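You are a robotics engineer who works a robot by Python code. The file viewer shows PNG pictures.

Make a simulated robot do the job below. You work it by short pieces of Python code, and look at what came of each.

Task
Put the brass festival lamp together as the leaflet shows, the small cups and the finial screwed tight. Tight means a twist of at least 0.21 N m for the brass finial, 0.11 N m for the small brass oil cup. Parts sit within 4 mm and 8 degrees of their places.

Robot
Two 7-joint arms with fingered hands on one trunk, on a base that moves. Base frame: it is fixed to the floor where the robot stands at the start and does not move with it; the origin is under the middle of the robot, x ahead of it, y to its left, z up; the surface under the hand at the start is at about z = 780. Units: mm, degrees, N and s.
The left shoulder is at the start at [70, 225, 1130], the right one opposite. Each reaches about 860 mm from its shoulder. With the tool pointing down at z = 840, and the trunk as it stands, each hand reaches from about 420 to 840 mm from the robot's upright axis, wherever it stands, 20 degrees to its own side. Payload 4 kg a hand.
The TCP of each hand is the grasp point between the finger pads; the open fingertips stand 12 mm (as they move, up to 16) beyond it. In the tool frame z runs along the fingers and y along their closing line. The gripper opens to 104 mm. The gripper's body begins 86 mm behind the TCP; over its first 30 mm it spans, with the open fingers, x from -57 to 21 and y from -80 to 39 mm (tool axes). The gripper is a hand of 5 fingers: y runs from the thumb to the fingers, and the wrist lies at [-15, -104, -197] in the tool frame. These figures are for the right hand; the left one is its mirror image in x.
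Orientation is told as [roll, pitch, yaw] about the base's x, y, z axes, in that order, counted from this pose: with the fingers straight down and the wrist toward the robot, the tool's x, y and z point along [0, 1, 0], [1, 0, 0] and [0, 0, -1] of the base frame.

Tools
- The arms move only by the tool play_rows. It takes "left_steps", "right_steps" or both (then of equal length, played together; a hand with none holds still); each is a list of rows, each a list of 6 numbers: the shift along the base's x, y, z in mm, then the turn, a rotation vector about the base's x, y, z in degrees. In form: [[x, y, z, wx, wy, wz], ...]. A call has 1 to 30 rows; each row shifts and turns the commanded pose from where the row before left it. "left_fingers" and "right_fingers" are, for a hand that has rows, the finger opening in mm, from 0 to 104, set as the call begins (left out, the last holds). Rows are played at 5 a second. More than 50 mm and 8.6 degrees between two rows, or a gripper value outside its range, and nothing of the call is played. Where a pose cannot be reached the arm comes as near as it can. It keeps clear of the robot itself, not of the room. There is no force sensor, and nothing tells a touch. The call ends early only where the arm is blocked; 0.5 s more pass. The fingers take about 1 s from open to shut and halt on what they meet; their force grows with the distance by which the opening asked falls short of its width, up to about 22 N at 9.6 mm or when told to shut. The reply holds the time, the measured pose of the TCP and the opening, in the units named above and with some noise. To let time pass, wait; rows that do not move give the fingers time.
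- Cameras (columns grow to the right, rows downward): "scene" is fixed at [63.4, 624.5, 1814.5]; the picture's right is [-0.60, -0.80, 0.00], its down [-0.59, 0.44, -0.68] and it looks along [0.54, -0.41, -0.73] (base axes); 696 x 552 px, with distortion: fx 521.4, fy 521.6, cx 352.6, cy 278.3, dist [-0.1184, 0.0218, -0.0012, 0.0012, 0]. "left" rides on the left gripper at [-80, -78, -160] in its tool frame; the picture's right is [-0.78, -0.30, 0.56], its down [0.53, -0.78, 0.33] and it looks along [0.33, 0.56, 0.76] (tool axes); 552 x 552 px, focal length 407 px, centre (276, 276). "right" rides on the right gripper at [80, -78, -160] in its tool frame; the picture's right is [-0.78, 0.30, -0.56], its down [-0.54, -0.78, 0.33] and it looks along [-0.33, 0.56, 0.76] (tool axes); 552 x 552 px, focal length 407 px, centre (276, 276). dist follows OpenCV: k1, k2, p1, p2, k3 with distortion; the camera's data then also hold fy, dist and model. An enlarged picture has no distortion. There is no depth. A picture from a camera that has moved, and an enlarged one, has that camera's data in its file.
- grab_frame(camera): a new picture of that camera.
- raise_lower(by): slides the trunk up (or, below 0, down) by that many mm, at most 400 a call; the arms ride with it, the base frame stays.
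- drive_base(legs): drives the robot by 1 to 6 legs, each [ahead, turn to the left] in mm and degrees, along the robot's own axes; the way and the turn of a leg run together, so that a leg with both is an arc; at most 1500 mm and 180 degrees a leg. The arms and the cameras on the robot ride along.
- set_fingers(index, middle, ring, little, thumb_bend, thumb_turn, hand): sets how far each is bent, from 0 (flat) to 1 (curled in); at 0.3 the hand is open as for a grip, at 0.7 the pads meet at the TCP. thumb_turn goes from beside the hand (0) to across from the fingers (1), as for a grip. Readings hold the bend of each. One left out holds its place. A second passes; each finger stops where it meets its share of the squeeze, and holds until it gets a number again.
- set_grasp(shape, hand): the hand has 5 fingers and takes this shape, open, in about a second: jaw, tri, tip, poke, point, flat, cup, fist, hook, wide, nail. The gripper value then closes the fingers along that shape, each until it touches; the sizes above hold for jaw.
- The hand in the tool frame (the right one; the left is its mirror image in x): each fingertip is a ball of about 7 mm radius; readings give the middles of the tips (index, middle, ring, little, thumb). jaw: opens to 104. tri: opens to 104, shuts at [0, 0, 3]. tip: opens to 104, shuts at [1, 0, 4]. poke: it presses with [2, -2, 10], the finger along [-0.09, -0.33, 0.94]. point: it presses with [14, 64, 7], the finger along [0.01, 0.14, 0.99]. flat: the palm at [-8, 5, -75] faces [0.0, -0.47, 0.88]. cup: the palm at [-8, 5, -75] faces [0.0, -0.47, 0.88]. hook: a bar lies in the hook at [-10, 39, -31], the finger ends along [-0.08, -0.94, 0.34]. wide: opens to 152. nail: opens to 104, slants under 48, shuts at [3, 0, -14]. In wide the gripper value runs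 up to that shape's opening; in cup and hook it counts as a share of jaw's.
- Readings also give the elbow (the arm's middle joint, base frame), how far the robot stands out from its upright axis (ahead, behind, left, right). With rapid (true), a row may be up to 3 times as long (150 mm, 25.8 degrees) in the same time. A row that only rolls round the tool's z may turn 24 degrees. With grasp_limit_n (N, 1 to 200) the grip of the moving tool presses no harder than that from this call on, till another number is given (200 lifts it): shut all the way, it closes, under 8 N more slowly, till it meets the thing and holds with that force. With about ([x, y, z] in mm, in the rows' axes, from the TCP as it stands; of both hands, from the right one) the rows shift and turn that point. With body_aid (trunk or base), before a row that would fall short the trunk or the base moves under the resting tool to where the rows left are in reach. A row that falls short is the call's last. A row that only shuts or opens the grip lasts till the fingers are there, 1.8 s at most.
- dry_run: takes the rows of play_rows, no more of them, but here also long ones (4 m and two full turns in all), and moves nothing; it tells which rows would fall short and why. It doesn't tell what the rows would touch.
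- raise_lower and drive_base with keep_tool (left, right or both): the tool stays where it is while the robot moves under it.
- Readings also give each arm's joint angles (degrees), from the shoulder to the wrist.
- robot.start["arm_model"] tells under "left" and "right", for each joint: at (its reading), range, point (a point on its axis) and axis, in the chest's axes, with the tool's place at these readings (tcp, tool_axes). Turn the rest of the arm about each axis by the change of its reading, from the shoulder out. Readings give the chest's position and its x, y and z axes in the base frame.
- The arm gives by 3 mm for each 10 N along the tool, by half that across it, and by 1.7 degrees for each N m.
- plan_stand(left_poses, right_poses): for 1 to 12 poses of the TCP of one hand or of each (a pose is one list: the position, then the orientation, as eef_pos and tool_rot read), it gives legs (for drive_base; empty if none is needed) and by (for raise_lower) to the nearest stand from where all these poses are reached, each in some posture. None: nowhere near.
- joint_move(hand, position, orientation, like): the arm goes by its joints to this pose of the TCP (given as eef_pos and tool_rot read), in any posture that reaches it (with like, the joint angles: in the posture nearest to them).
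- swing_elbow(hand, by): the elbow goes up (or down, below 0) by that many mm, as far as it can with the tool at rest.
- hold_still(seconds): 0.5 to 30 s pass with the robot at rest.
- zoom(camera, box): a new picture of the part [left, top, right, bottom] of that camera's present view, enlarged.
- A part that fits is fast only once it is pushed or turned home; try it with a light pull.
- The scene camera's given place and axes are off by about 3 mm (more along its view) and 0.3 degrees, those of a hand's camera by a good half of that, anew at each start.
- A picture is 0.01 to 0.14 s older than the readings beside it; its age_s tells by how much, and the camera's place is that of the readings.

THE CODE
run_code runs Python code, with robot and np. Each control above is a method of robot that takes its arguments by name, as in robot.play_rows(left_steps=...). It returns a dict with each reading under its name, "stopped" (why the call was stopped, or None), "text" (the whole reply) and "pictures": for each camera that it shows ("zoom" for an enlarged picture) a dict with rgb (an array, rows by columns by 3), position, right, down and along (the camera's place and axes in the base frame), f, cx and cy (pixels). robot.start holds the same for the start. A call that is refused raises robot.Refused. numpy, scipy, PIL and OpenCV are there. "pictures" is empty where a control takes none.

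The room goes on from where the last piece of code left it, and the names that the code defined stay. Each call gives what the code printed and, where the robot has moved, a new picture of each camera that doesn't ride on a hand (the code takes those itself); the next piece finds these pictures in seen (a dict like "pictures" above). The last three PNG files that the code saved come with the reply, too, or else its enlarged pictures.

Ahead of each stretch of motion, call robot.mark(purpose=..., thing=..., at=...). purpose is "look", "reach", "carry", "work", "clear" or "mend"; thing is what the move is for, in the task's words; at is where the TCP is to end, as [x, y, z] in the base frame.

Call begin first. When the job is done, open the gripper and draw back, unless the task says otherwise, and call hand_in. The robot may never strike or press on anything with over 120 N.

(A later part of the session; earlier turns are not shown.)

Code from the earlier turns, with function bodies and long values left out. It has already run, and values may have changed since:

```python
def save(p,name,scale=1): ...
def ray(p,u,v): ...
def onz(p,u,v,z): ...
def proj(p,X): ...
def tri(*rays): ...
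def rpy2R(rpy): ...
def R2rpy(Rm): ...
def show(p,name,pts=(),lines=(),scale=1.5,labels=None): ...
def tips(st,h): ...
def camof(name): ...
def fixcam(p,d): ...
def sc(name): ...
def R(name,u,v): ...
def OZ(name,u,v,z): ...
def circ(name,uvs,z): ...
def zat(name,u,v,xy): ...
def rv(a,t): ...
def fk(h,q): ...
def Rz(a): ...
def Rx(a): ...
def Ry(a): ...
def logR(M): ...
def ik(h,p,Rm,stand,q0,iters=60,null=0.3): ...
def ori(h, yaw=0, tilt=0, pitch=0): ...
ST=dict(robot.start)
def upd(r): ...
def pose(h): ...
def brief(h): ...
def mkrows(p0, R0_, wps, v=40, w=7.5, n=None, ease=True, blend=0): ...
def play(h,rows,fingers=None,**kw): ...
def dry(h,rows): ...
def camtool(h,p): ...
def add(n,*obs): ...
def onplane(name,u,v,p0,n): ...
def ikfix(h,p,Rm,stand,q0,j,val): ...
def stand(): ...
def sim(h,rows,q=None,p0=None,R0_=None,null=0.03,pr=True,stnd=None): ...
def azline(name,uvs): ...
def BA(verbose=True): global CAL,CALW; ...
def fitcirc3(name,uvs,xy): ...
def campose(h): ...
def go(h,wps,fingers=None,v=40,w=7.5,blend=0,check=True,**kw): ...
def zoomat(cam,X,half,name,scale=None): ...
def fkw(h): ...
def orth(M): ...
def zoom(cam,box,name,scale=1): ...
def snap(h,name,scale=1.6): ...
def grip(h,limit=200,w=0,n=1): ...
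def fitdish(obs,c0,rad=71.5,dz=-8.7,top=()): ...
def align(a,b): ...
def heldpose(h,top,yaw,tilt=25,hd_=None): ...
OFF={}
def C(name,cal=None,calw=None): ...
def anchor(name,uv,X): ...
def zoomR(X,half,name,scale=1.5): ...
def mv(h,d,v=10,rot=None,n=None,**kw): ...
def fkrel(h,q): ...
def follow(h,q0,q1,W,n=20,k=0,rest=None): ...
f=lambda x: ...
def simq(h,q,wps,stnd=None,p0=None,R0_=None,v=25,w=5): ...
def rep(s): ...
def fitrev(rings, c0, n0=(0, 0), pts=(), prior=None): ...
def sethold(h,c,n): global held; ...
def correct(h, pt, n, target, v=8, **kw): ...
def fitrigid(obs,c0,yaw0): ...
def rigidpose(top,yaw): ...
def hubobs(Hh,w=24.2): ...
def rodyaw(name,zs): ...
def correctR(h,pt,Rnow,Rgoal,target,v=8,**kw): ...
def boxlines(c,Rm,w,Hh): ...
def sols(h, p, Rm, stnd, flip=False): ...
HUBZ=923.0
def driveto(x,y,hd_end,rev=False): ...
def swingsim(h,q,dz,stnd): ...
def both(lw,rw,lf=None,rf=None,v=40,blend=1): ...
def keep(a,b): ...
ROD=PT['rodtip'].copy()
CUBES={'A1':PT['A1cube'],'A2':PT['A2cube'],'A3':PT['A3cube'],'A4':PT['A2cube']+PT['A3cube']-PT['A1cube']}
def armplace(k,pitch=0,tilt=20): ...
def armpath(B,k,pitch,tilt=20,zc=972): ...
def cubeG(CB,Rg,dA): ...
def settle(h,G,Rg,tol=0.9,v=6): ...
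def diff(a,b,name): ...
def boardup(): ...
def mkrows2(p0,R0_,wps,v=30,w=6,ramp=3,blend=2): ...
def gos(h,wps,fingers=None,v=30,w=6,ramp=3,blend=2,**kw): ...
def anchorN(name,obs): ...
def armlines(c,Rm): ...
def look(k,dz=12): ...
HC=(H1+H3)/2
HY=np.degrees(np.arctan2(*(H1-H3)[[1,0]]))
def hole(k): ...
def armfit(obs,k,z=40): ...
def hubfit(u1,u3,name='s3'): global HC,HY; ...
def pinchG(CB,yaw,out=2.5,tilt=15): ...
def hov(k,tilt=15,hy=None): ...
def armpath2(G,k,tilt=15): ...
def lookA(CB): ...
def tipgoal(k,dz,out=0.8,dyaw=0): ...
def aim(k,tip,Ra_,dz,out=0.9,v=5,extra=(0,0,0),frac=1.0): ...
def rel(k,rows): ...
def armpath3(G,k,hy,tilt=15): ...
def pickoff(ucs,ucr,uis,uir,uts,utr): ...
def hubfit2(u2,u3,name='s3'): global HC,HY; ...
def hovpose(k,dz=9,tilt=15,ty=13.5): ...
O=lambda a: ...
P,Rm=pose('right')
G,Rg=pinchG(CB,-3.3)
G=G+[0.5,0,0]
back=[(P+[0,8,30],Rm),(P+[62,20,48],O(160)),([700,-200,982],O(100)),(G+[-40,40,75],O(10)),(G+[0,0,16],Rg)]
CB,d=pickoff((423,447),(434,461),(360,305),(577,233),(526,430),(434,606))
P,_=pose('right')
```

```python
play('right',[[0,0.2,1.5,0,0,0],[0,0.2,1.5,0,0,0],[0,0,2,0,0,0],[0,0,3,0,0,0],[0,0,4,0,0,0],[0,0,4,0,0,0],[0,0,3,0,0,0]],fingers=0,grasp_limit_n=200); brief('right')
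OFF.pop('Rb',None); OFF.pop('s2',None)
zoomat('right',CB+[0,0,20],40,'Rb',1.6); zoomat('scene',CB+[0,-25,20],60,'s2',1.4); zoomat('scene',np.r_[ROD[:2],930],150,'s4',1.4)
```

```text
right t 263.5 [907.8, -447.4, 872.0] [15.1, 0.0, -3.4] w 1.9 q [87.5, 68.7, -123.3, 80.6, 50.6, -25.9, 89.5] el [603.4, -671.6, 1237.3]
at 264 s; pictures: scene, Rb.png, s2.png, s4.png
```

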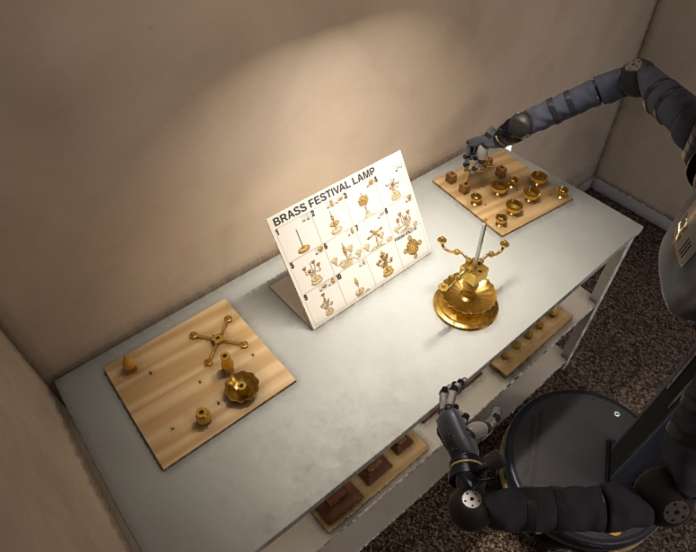

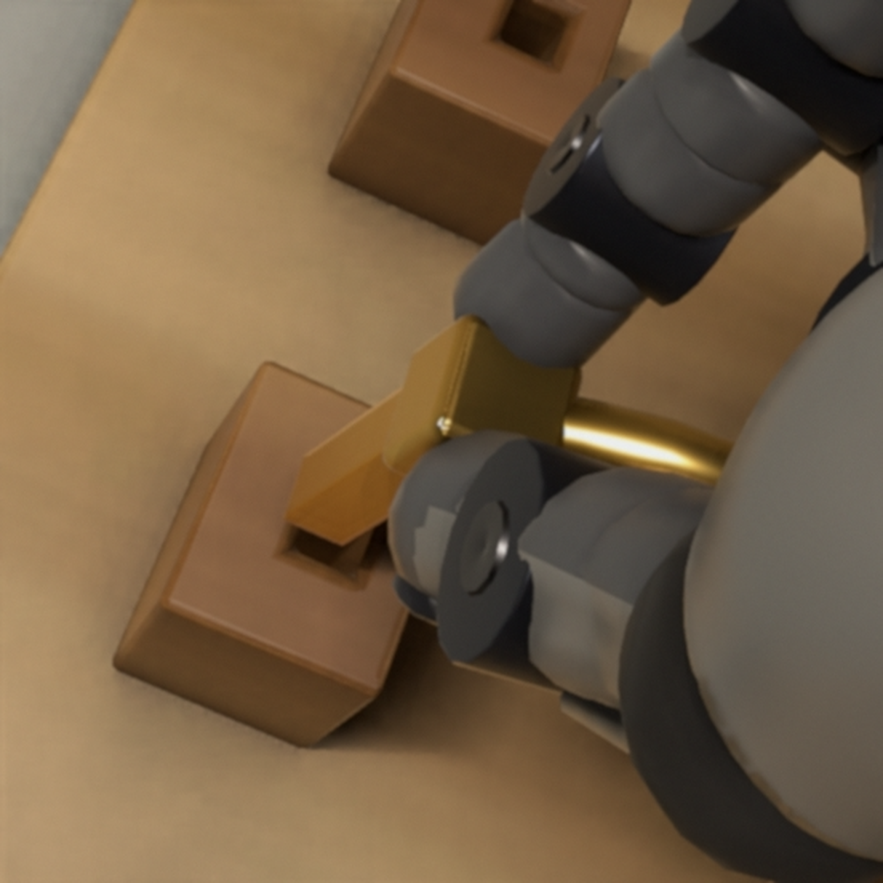

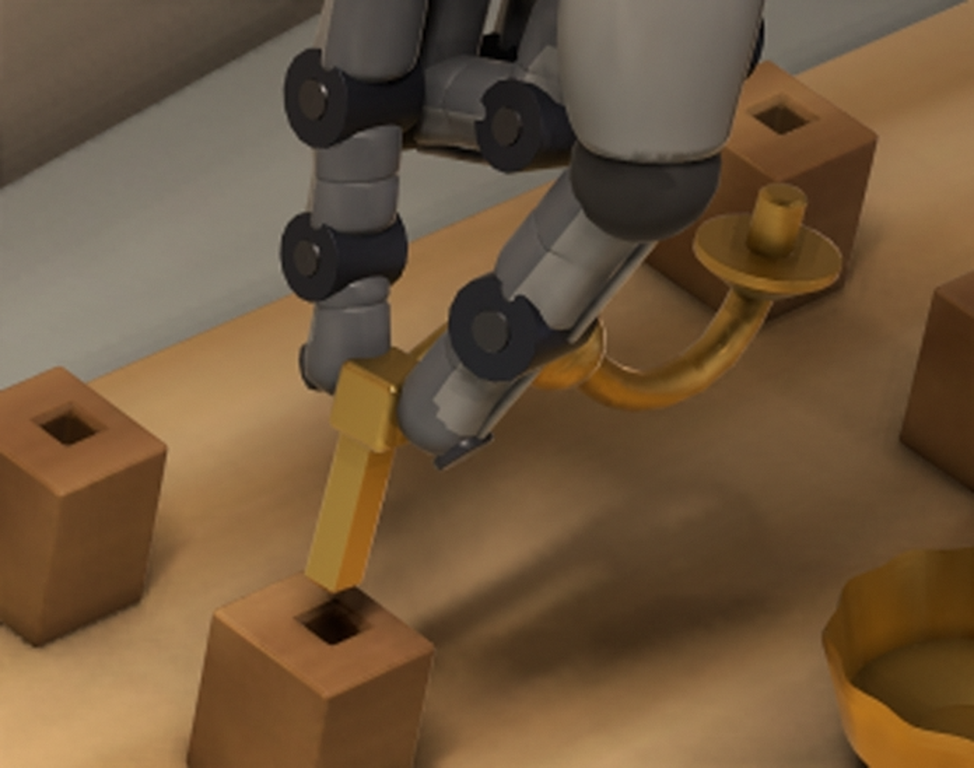

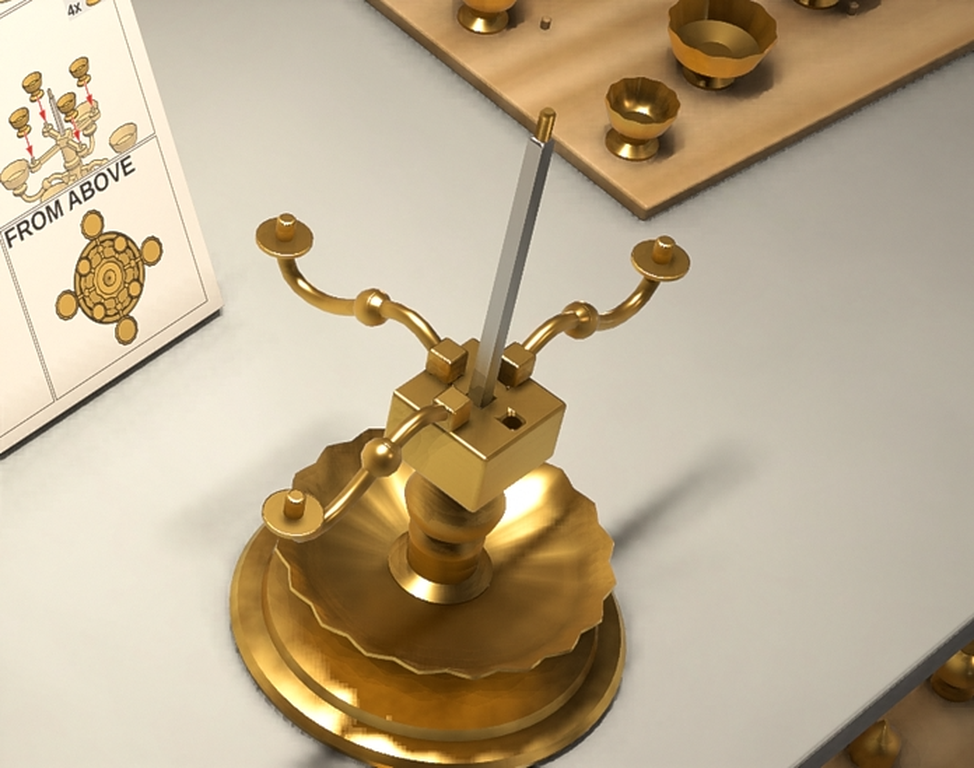

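```python
P,Rm=pose('right'); O=lambda a:ori('right',a,15,0)
H,Rh=hovpose(3,ty=13.5); print(H,HY)
w1=[(P+[-12,5,50],Rm),([780,-410,985],O(60)),([660,-335,1003],O(130))]
w2=[([545,-295,1005],O(200)),([492,-195,998],O(252)),(H+[-22,-14,10],O(HY+266)),(H,Rh)]
print(rep(simq('right',ST['right_joint angles'],w1+w2)))
rr=mkrows(P,Rm,w1+w2+[(H+[14,0,-15],Rh),(H+[14,0,-35],Rh)],v=60,w=14,ease=False); print(len(rr),robot.dry_run(right_steps=rr)['text'][:600])
```

```text
[ 545.48 -120.98  967.2 ] 4.013063239871741
q [  94.   -2. -113.   82.   99. -108. -154.] margins [67. 21. 22. 41. 29.  7. 18.] err 0 minJ6 26 el_end [ 579. -291. 1266.] ymax -291 zmin 1244
22 every row is in reach
right fingertips at the last pose, as now bent (base frame): [[563.0, -128.0, 928.0], [535.0, -120.0, 987.0], [518.0, -119.0, 990.0], [505.0, -118.0, 991.0], [558.0, -109.0, 929.0]]
at 264 s; pictures: scene
```

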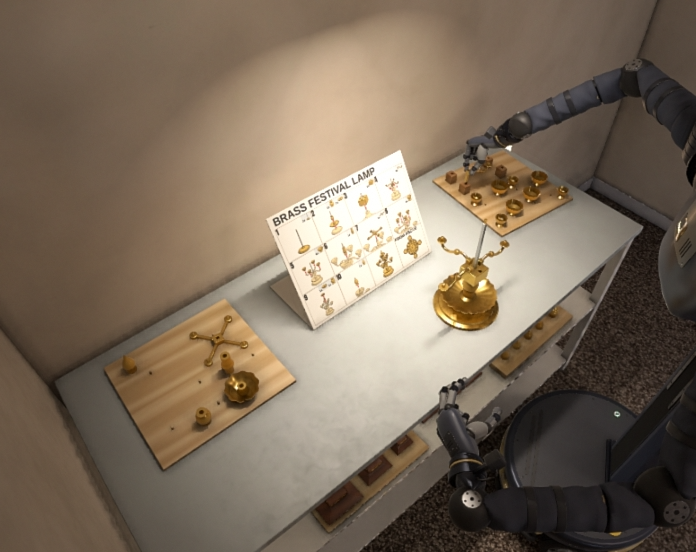

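```python
robot.mark(purpose='carry',thing='arm',at=list(H))
r=gos('right',w1,v=38,w=8,ramp=2)
if r is not None and not r['stopped']:
    gos('right',w2,v=35,w=8,ramp=2)
look(3)
```

```text
right t 268.2 [658.3, -334.2, 1003.8] [15.0, -0.1, 129.8] w 1.7 q [96.5, 61.8, -109.3, 91.9, 133.6, -76.5, -71.2] el [624.1, -634.8, 1261.1]
right t 272.8 [545.6, -122.0, 966.1] [14.9, 0.1, -85.8] w 1.7 q [94.8, -1.5, -113.2, 82.3, 100.0, -107.1, -153.7] el [581.2, -290.0, 1267.0]
at 273 s; pictures: scene, Lb.png, s3.png, Rb.png
```

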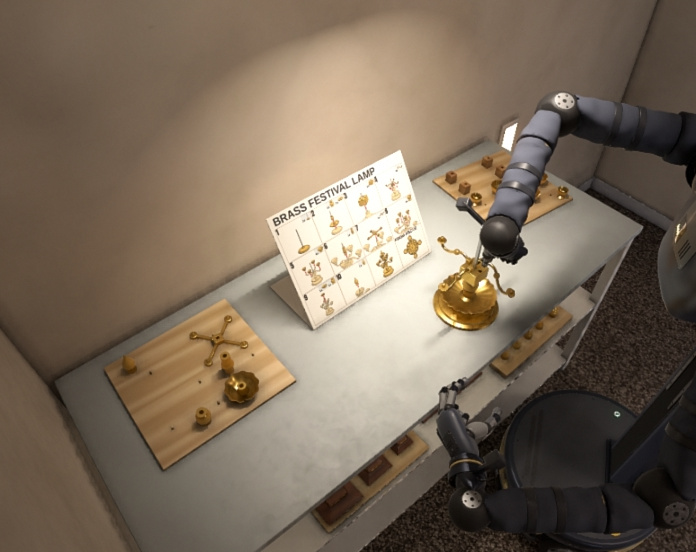

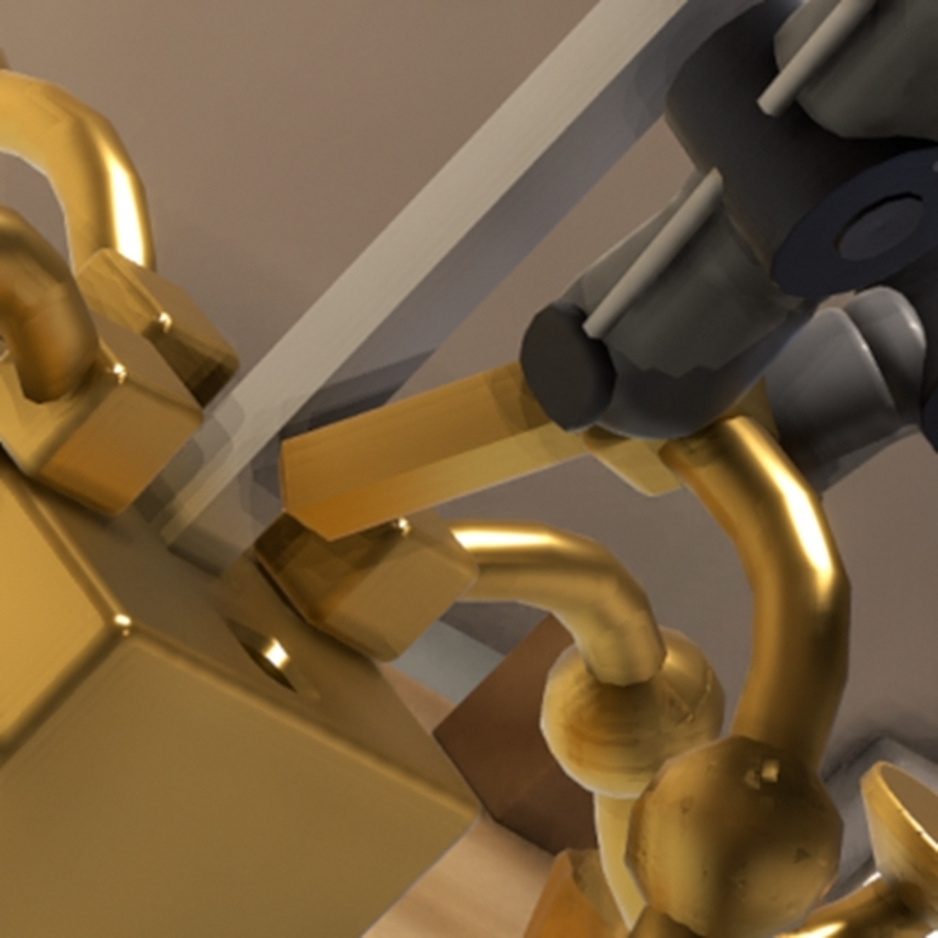

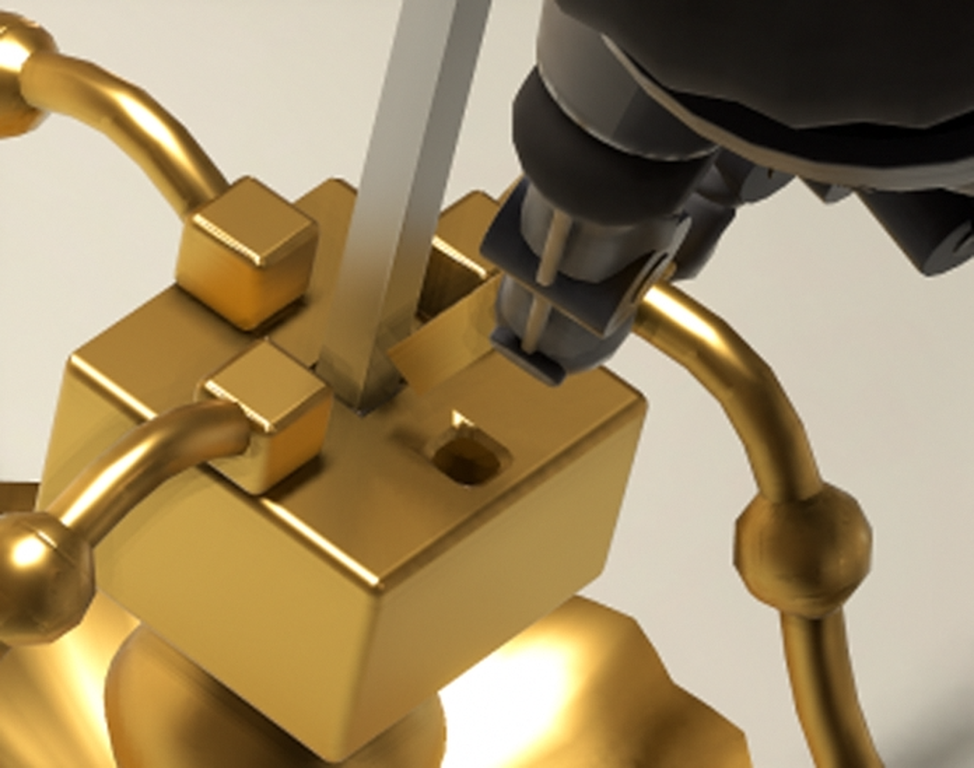

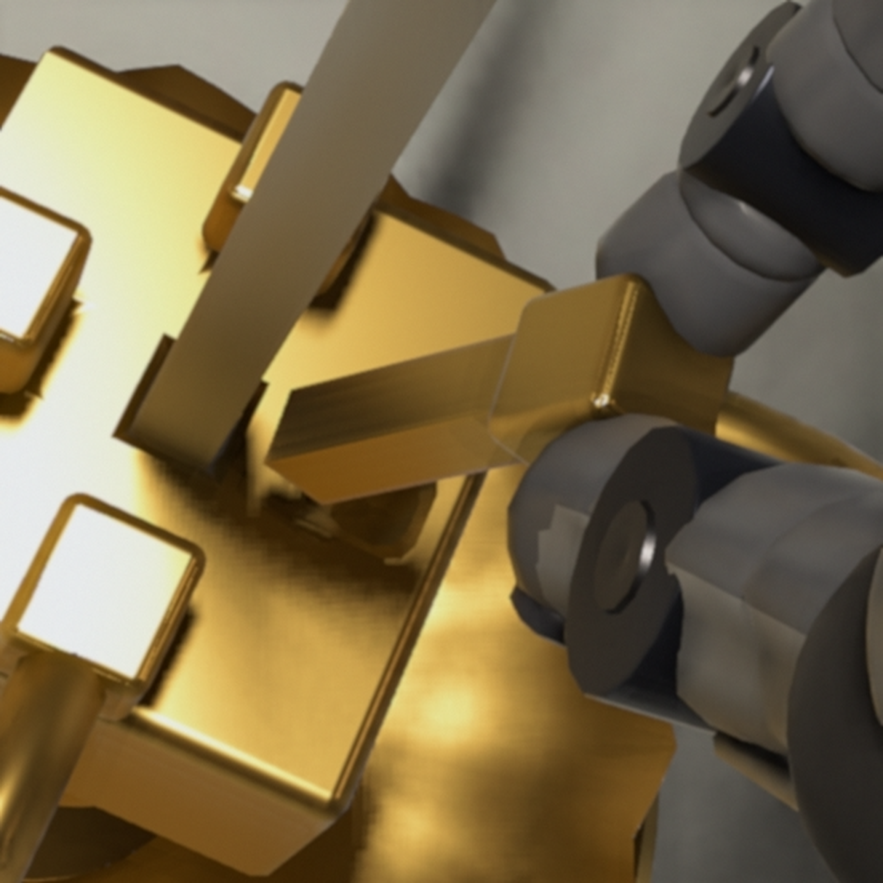

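```python
OFF['s3']=np.array([0,-0.3,0.2])
K={n:OZ('s3',*uv,922.7) for n,uv in[('-+',(377,586)),('++',(71,356)),('--',(646,402)),('+-',(337,178))]}
for n in K: print(n,(Rz(HY).T@(K[n]-HC)).round(1))
d=(K['++']-K['-+'])+(K['+-']-K['--']); print('yaw',np.degrees(np.arctan2(d[1],d[0])),'hole3',OZ('s3',468,457,HUBZ)-hole(3))
Rk=Rz(HY+270)
anchorN('Lb',[((271,657),hole(3)),((122,624),K['-+'])])
anchorN('Rb',[((338,806),K['-+']),((53,48),K['+-']),((553,290),K['--'])])
obs=[('s3',(388,353),'p-+'),('s3',(412,393),'p--'),
('Lb',(280,439),'p-+'),('Lb',(286,510),'p--'),('Lb',(329,540),'p+-'),('Lb',(650,496),'b+-'),
('Rb',(292,390),'p++'),('Rb',(266,463),'p-+'),('Rb',(324,503),'p--'),('Rb',(634,274),'t++'),('Rb',(601,401),'t-+'),('Rb',(733,356),'t+-'),('Rb',(490,421),'b-+'),('Rb',(526,303),'b++')]
c,Ra_,tip=armfit(obs,3)
zoomat('left',hole(3)+[-35,0,10],80,'La',1.7); OFF['La']=OFF['Lb']
zoomat('scene',hole(3)+[-35,0,10],70,'s2',1.4); OFF['s2']=OFF['s3']
show(C('La'),'o1',lines=armlines(c,Ra_),scale=1.7); show(C('s2'),'o3',lines=armlines(c,Ra_),scale=1.4); show(C('Rb'),'o2',lines=armlines(c,Ra_)+[np.array([hole(3)+Rk@[sx*4.3,sy*4.3,0] for sx,sy in[(1,1),(-1,1),(-1,-1),(1,-1),(1,1)]])],scale=1.6)
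```

```text
-+ [-23.2  24.   -0.3]
++ [25.1 22.6 -0.3]
-- [-24.8 -23.1  -0.3]
+- [ 23.8 -24.5  -0.3]
yaw 2.347368602353544 hole3 [-0.13  0.11  0.  ]
Lb off [1.2 0.7 1.5] spread 0.3
Rb off [-0.4 -0.4  0.2] spread 0.5
at [ 547.07 -119.41  966.13] rpy [ 31.53   6.62 -83.98] res [ 0.1  0.1  0.6  0.4  0.1  0.5 -0.2 -0.  -0.8 -0.2  0.  -1.  -0.   0.2 -0.1 -0.3 -0.6 -0.3  0.5  0.  -0.   0.1 -0.3 -0.1  0.3  0.1  0.8 -0.4]
top rel [  1.6 -11.7  43.1] tip rel [-2.8  7.8 11.4] rpy rel [31.5  6.6  2. ]
at 273 s; pictures: o1.png, o3.png, o2.png
```

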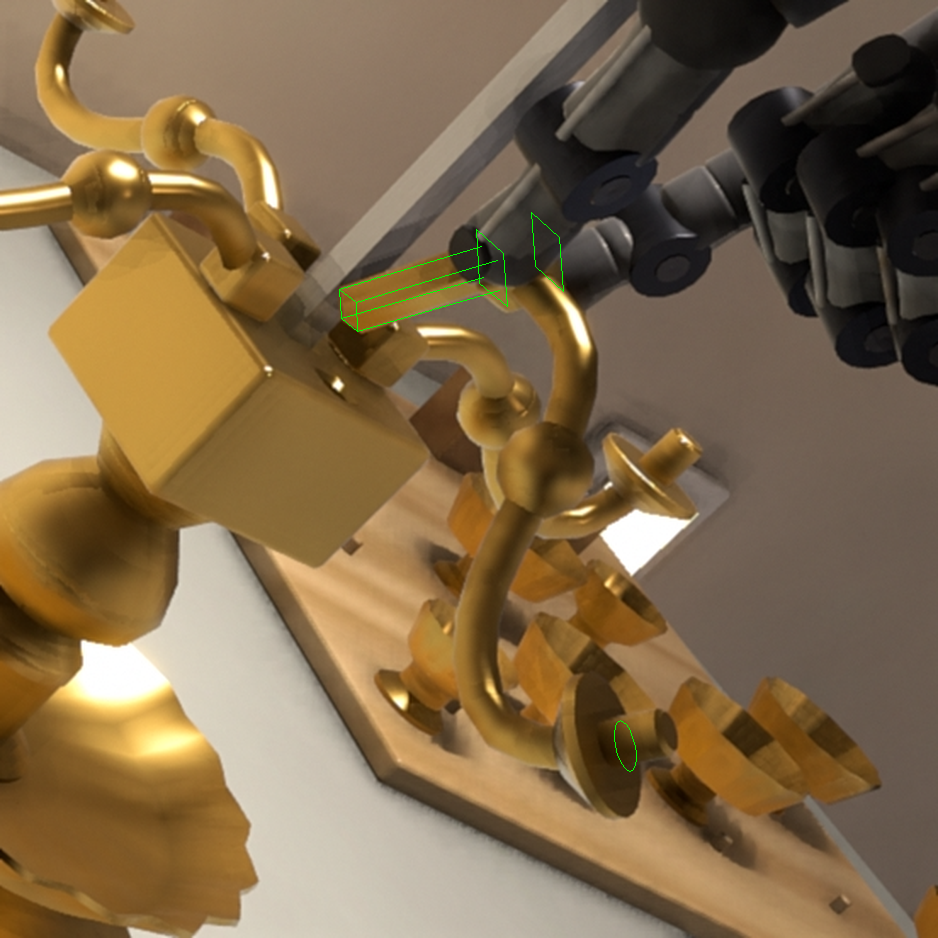

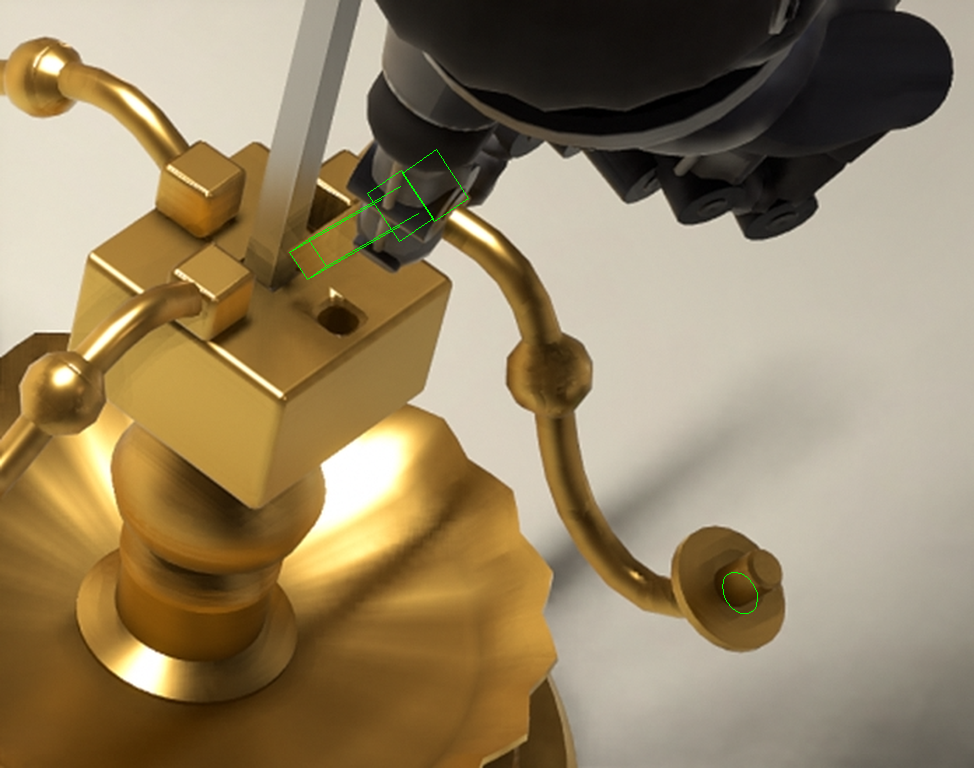

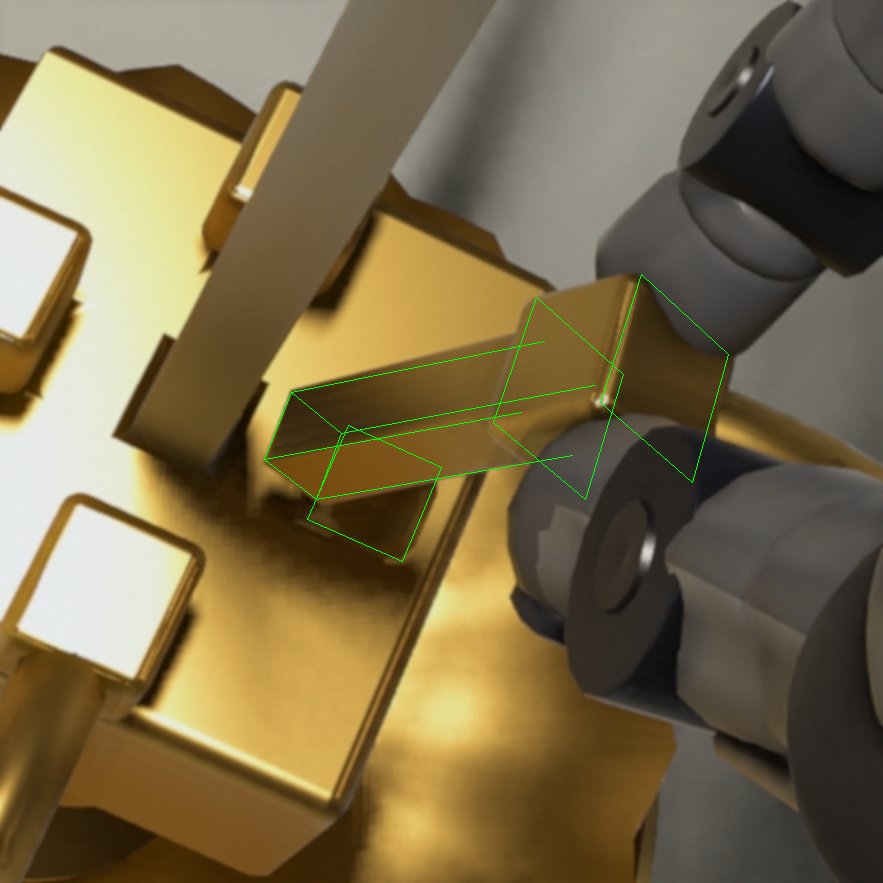

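```python
HY=3.2
Rk=Rz(HY+270); A=Rk@Rx(-12)@Ry(-3)@Rk.T
P,Rm=pose('right'); tgt=hole(3)+Rk@[0,-0.8,4.5]; Pn=tgt+A@(P-tip); print(Pn-P,R2rpy(A@Rm))
s=simq('right',ST['right_joint angles'],[(Pn,A@Rm),(Pn+[0,0,-8],A@Rm),(Pn+[14,0,-10],Rm),(Pn+[14,0,-30],Rm)]); print(rep(s)); assert s['mg'].min()>4
robot.mark(purpose='work',thing='arm into hub',at=list(Pn))
gos('right',[(Pn,A@Rm)],v=4,w=3,ramp=1)
look(3)
```

```text
[-1.34 -1.04 -2.88] [  2.84  -2.63 -85.22]
q [  92.   -2. -116.   80.   97. -104. -155.] margins [75. 21. 31. 62. 59.  6.  7.] err 0 minJ6 104 el_end [ 581. -290. 1249.] ymax -290 zmin 1249
right t 274.3 [545.1, -122.2, 963.2] [2.8, -2.7, -85.5] w 1.7 q [92.1, -0.1, -110.3, 75.4, 104.4, -110.2, -165.3] el [583.4, -297.1, 1252.2]
at 274 s; pictures: scene, Lb.png, s3.png, Rb.png
```

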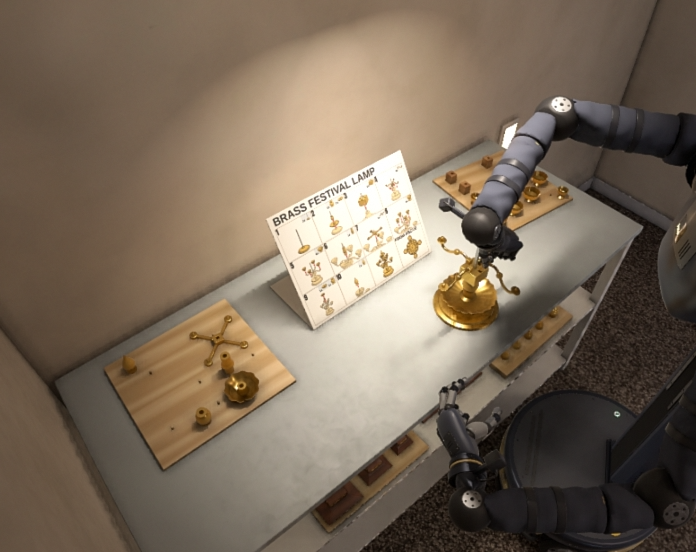

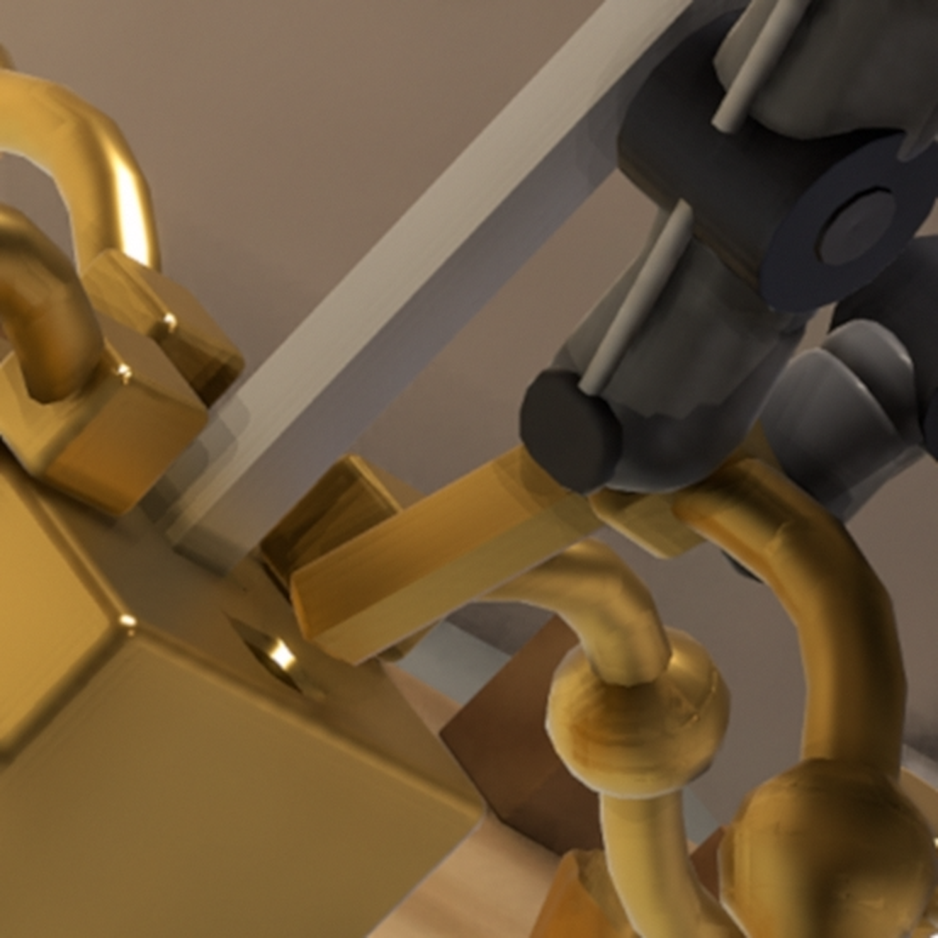

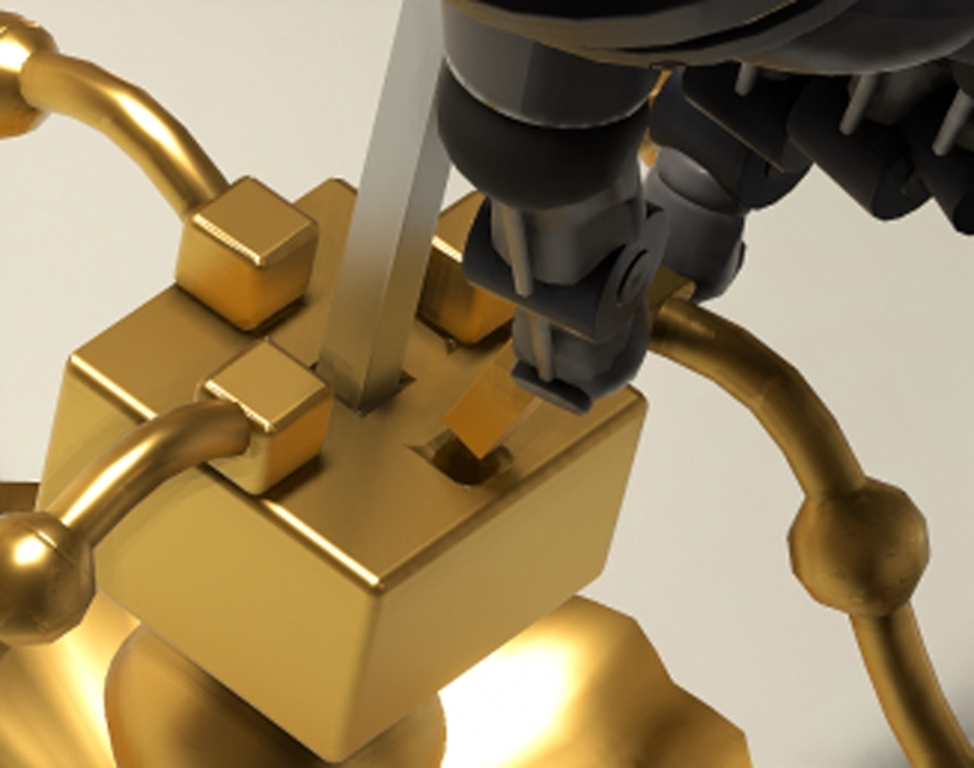

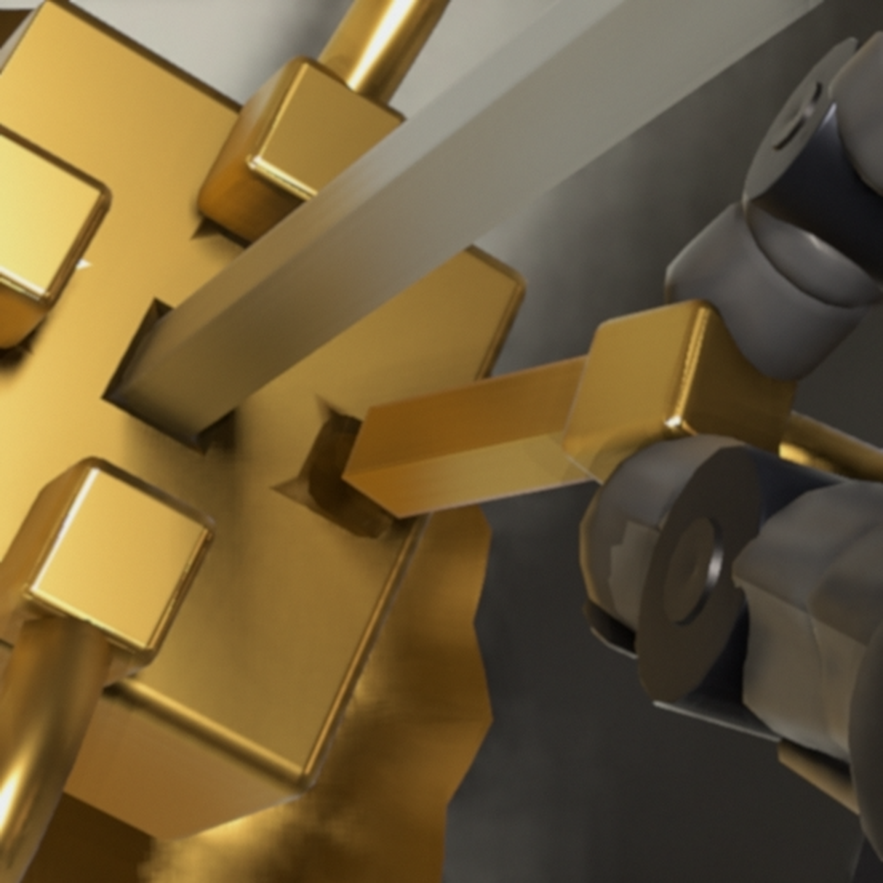

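```python
OFF['s3']=np.array([0,-0.3,0.2])
anchorN('Lb',[((276,657),hole(3)),((127,624),K['-+'])])
anchorN('Rb',[((315,395),hole(3)+Rk@[4.25,5.0,0]),((271,487),hole(3)+Rk@[-4.25,5.0,0]),((308,783),K['-+']),((525,282),K['--'])])
obs=[('s3',(444,421),'p-+'),('s3',(480,460),'p--'),
('Lb',(291,574),'p-+'),('Lb',(308,638),'p--'),('Lb',(356,664),'p+-'),('Lb',(668,559),'b+-'),
('Rb',(371,408),'p++'),('Rb',(342,476),'p-+'),('Rb',(398,517),'p--'),('Rb',(705,301),'t++'),('Rb',(673,424),'t-+'),('Rb',(795,382),'t+-'),('Rb',(563,441),'b-+'),('Rb',(599,324),'b++')]
c,Ra_,tip=armfit(obs,3)
for n,o in [('p-+',[('s3',444,421),('Lb',291,574),('Rb',342,476)]),('p--',[('s3',480,460),('Lb',308,638),('Rb',398,517)])]:
    X,r=tri(*[R(*x) for x in o]); print(n,(Rk.T@(X-hole(3))).round(1),r)
```

```text
Lb off [1.2 0.7 1.6] spread 0.3
Rb off [-1.5 -1.   0.8] spread 0.8
at [ 545.04 -120.33  963.09] rpy [ 20.43   4.11 -85.31] res [ 0.2  0.2 -0.   0.2  0.2  0.3  0.   0.1 -0.7  0.   0.1 -0.8 -0.2  0.2  0.1 -0.1 -0.5 -0.4  0.3  0.1 -0.1  0.  -0.3 -0.2  0.3  0.1  0.7 -0.1]
top rel [  2.8 -13.8  40.1] tip rel [-0.  -0.8  5. ] rpy rel [20.4  4.1  1.5]
p-+ [-3.3  2.2  6.5] [0.11, 0.1, 0.07]
p-- [-3.3 -3.9  4.5] [0.24, 0.25, 0.24]
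at 274 s; pictures: none, as the robot has not moved
```

```python
play('right',rel(3,[[0.1,0.2,-2.5,0,0,0],[0,0,-3.2,0,0,0],[0,0,-2.8,0,0,0]])); brief('right')
look(3)
```

```text
right t 275.5 [545.1, -123.4, 955.9] [3.0, -2.7, -85.4] w 1.7 q [91.7, -0.5, -111.5, 74.9, 104.3, -108.9, -165.6] el [586.4, -294.0, 1252.1]
at 275 s; pictures: scene, Lb.png, s3.png, Rb.png
```

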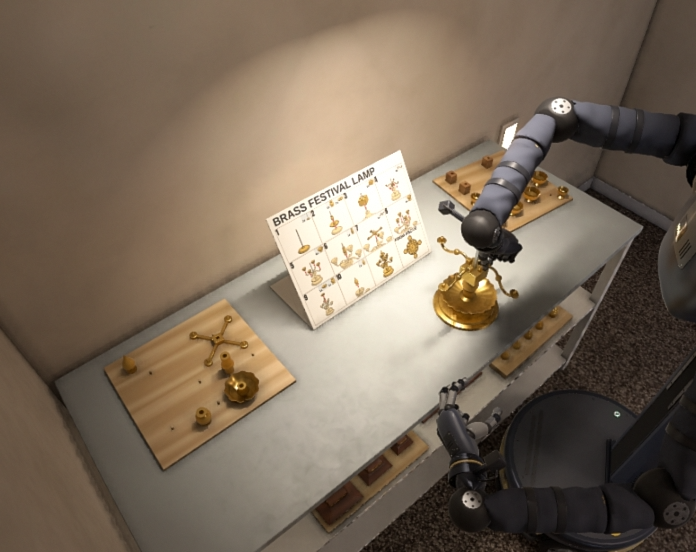

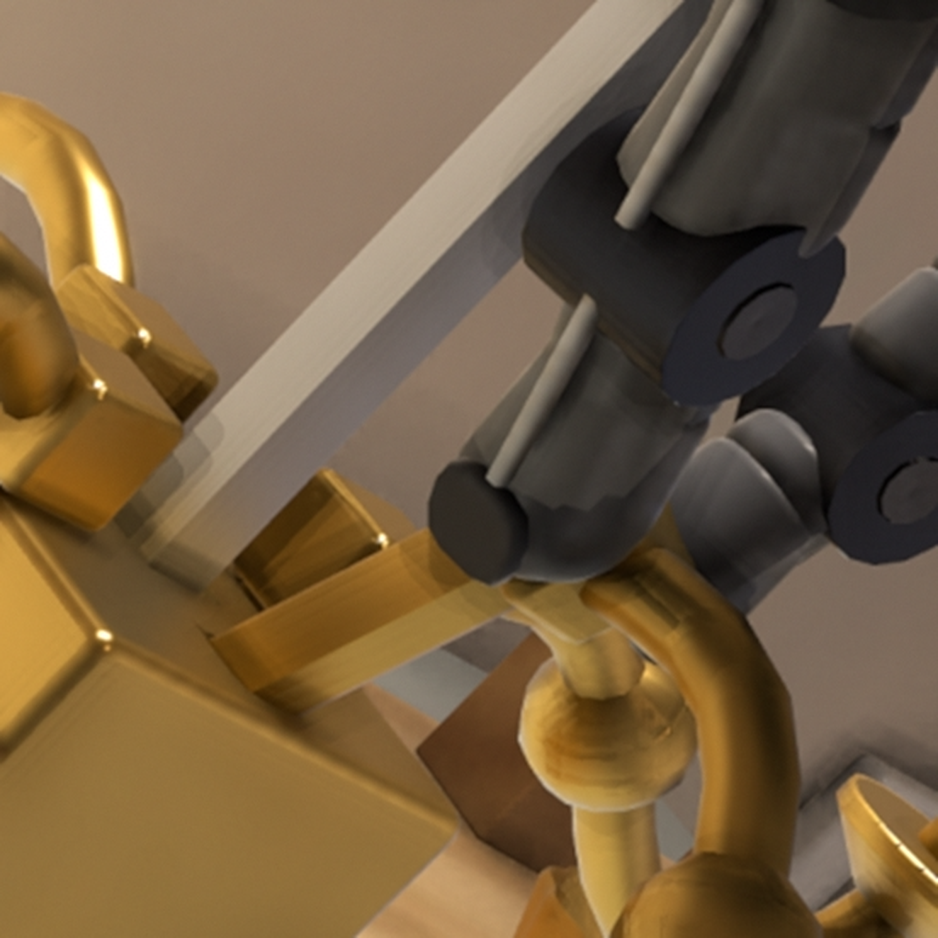

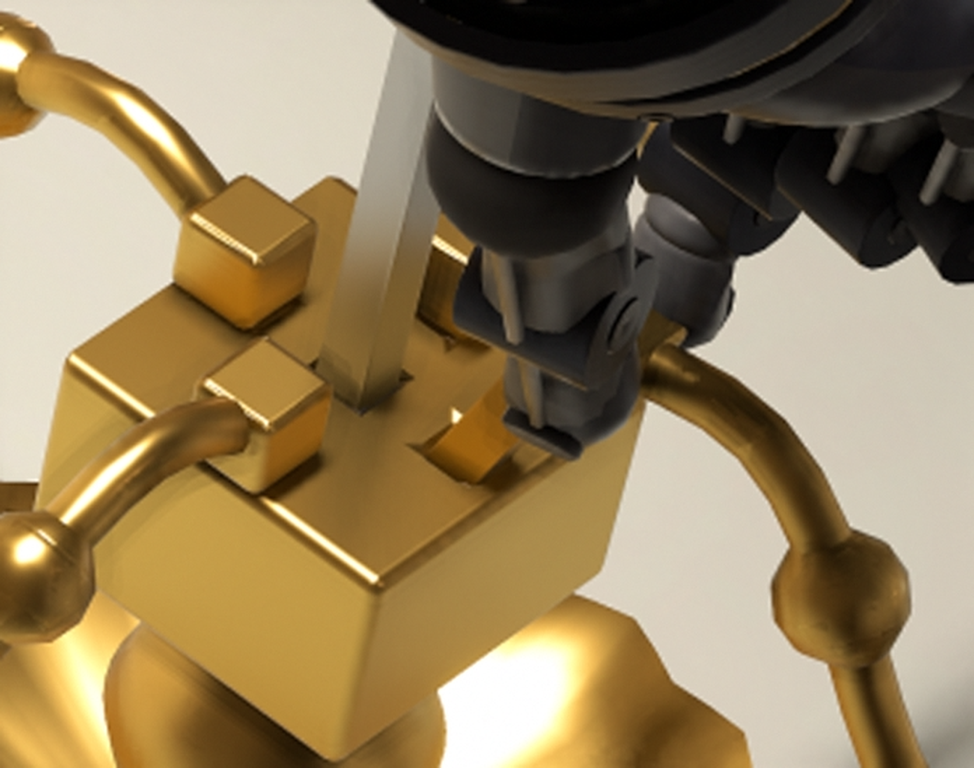

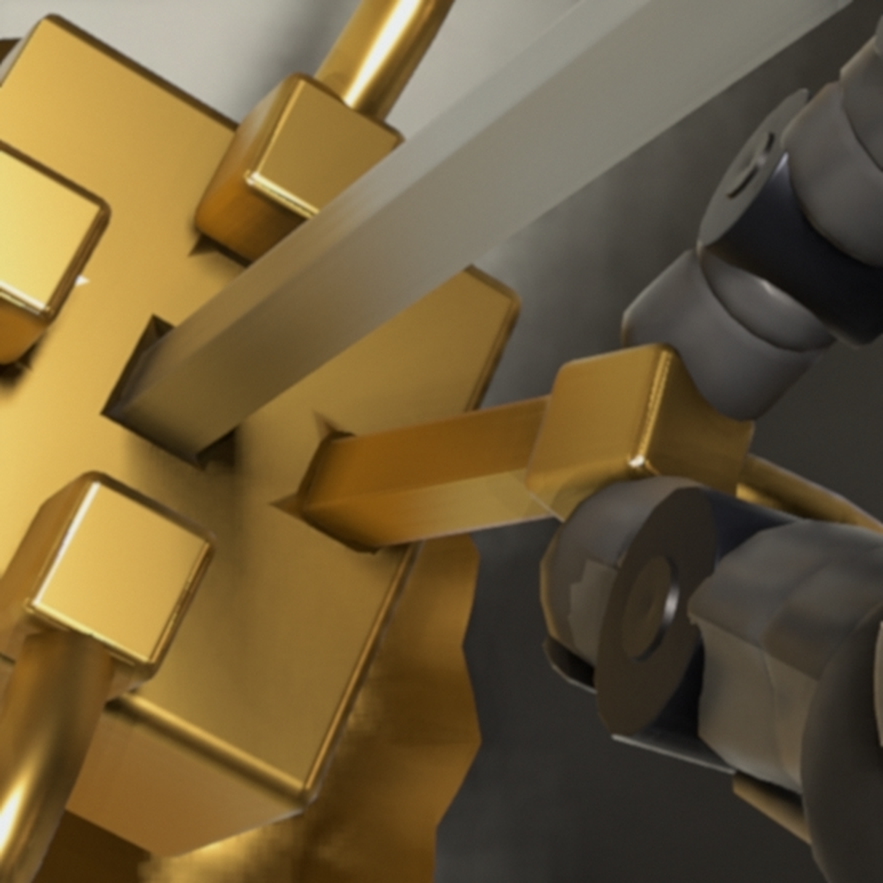

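```python
robot.mark(purpose='work',thing='arm into hub',at=list(hole(3)+[0,0,30]))
play('right',rel(3,[[-0.3,1.2,-0.5,1.5,0.3,0]]+[[-0.5,2.45,-0.25,1.9,0.3,-0.2]]*5)); brief('right')
look(3)
```

```text
right t 277.2 [555.7, -120.0, 954.0] [13.7, -1.2, -86.8] w 1.8 q [92.3, -1.7, -112.9, 77.9, 98.7, -108.4, -156.9] el [578.2, -291.2, 1250.2]
at 277 s; pictures: scene, Lb.png, s3.png, Rb.png
```

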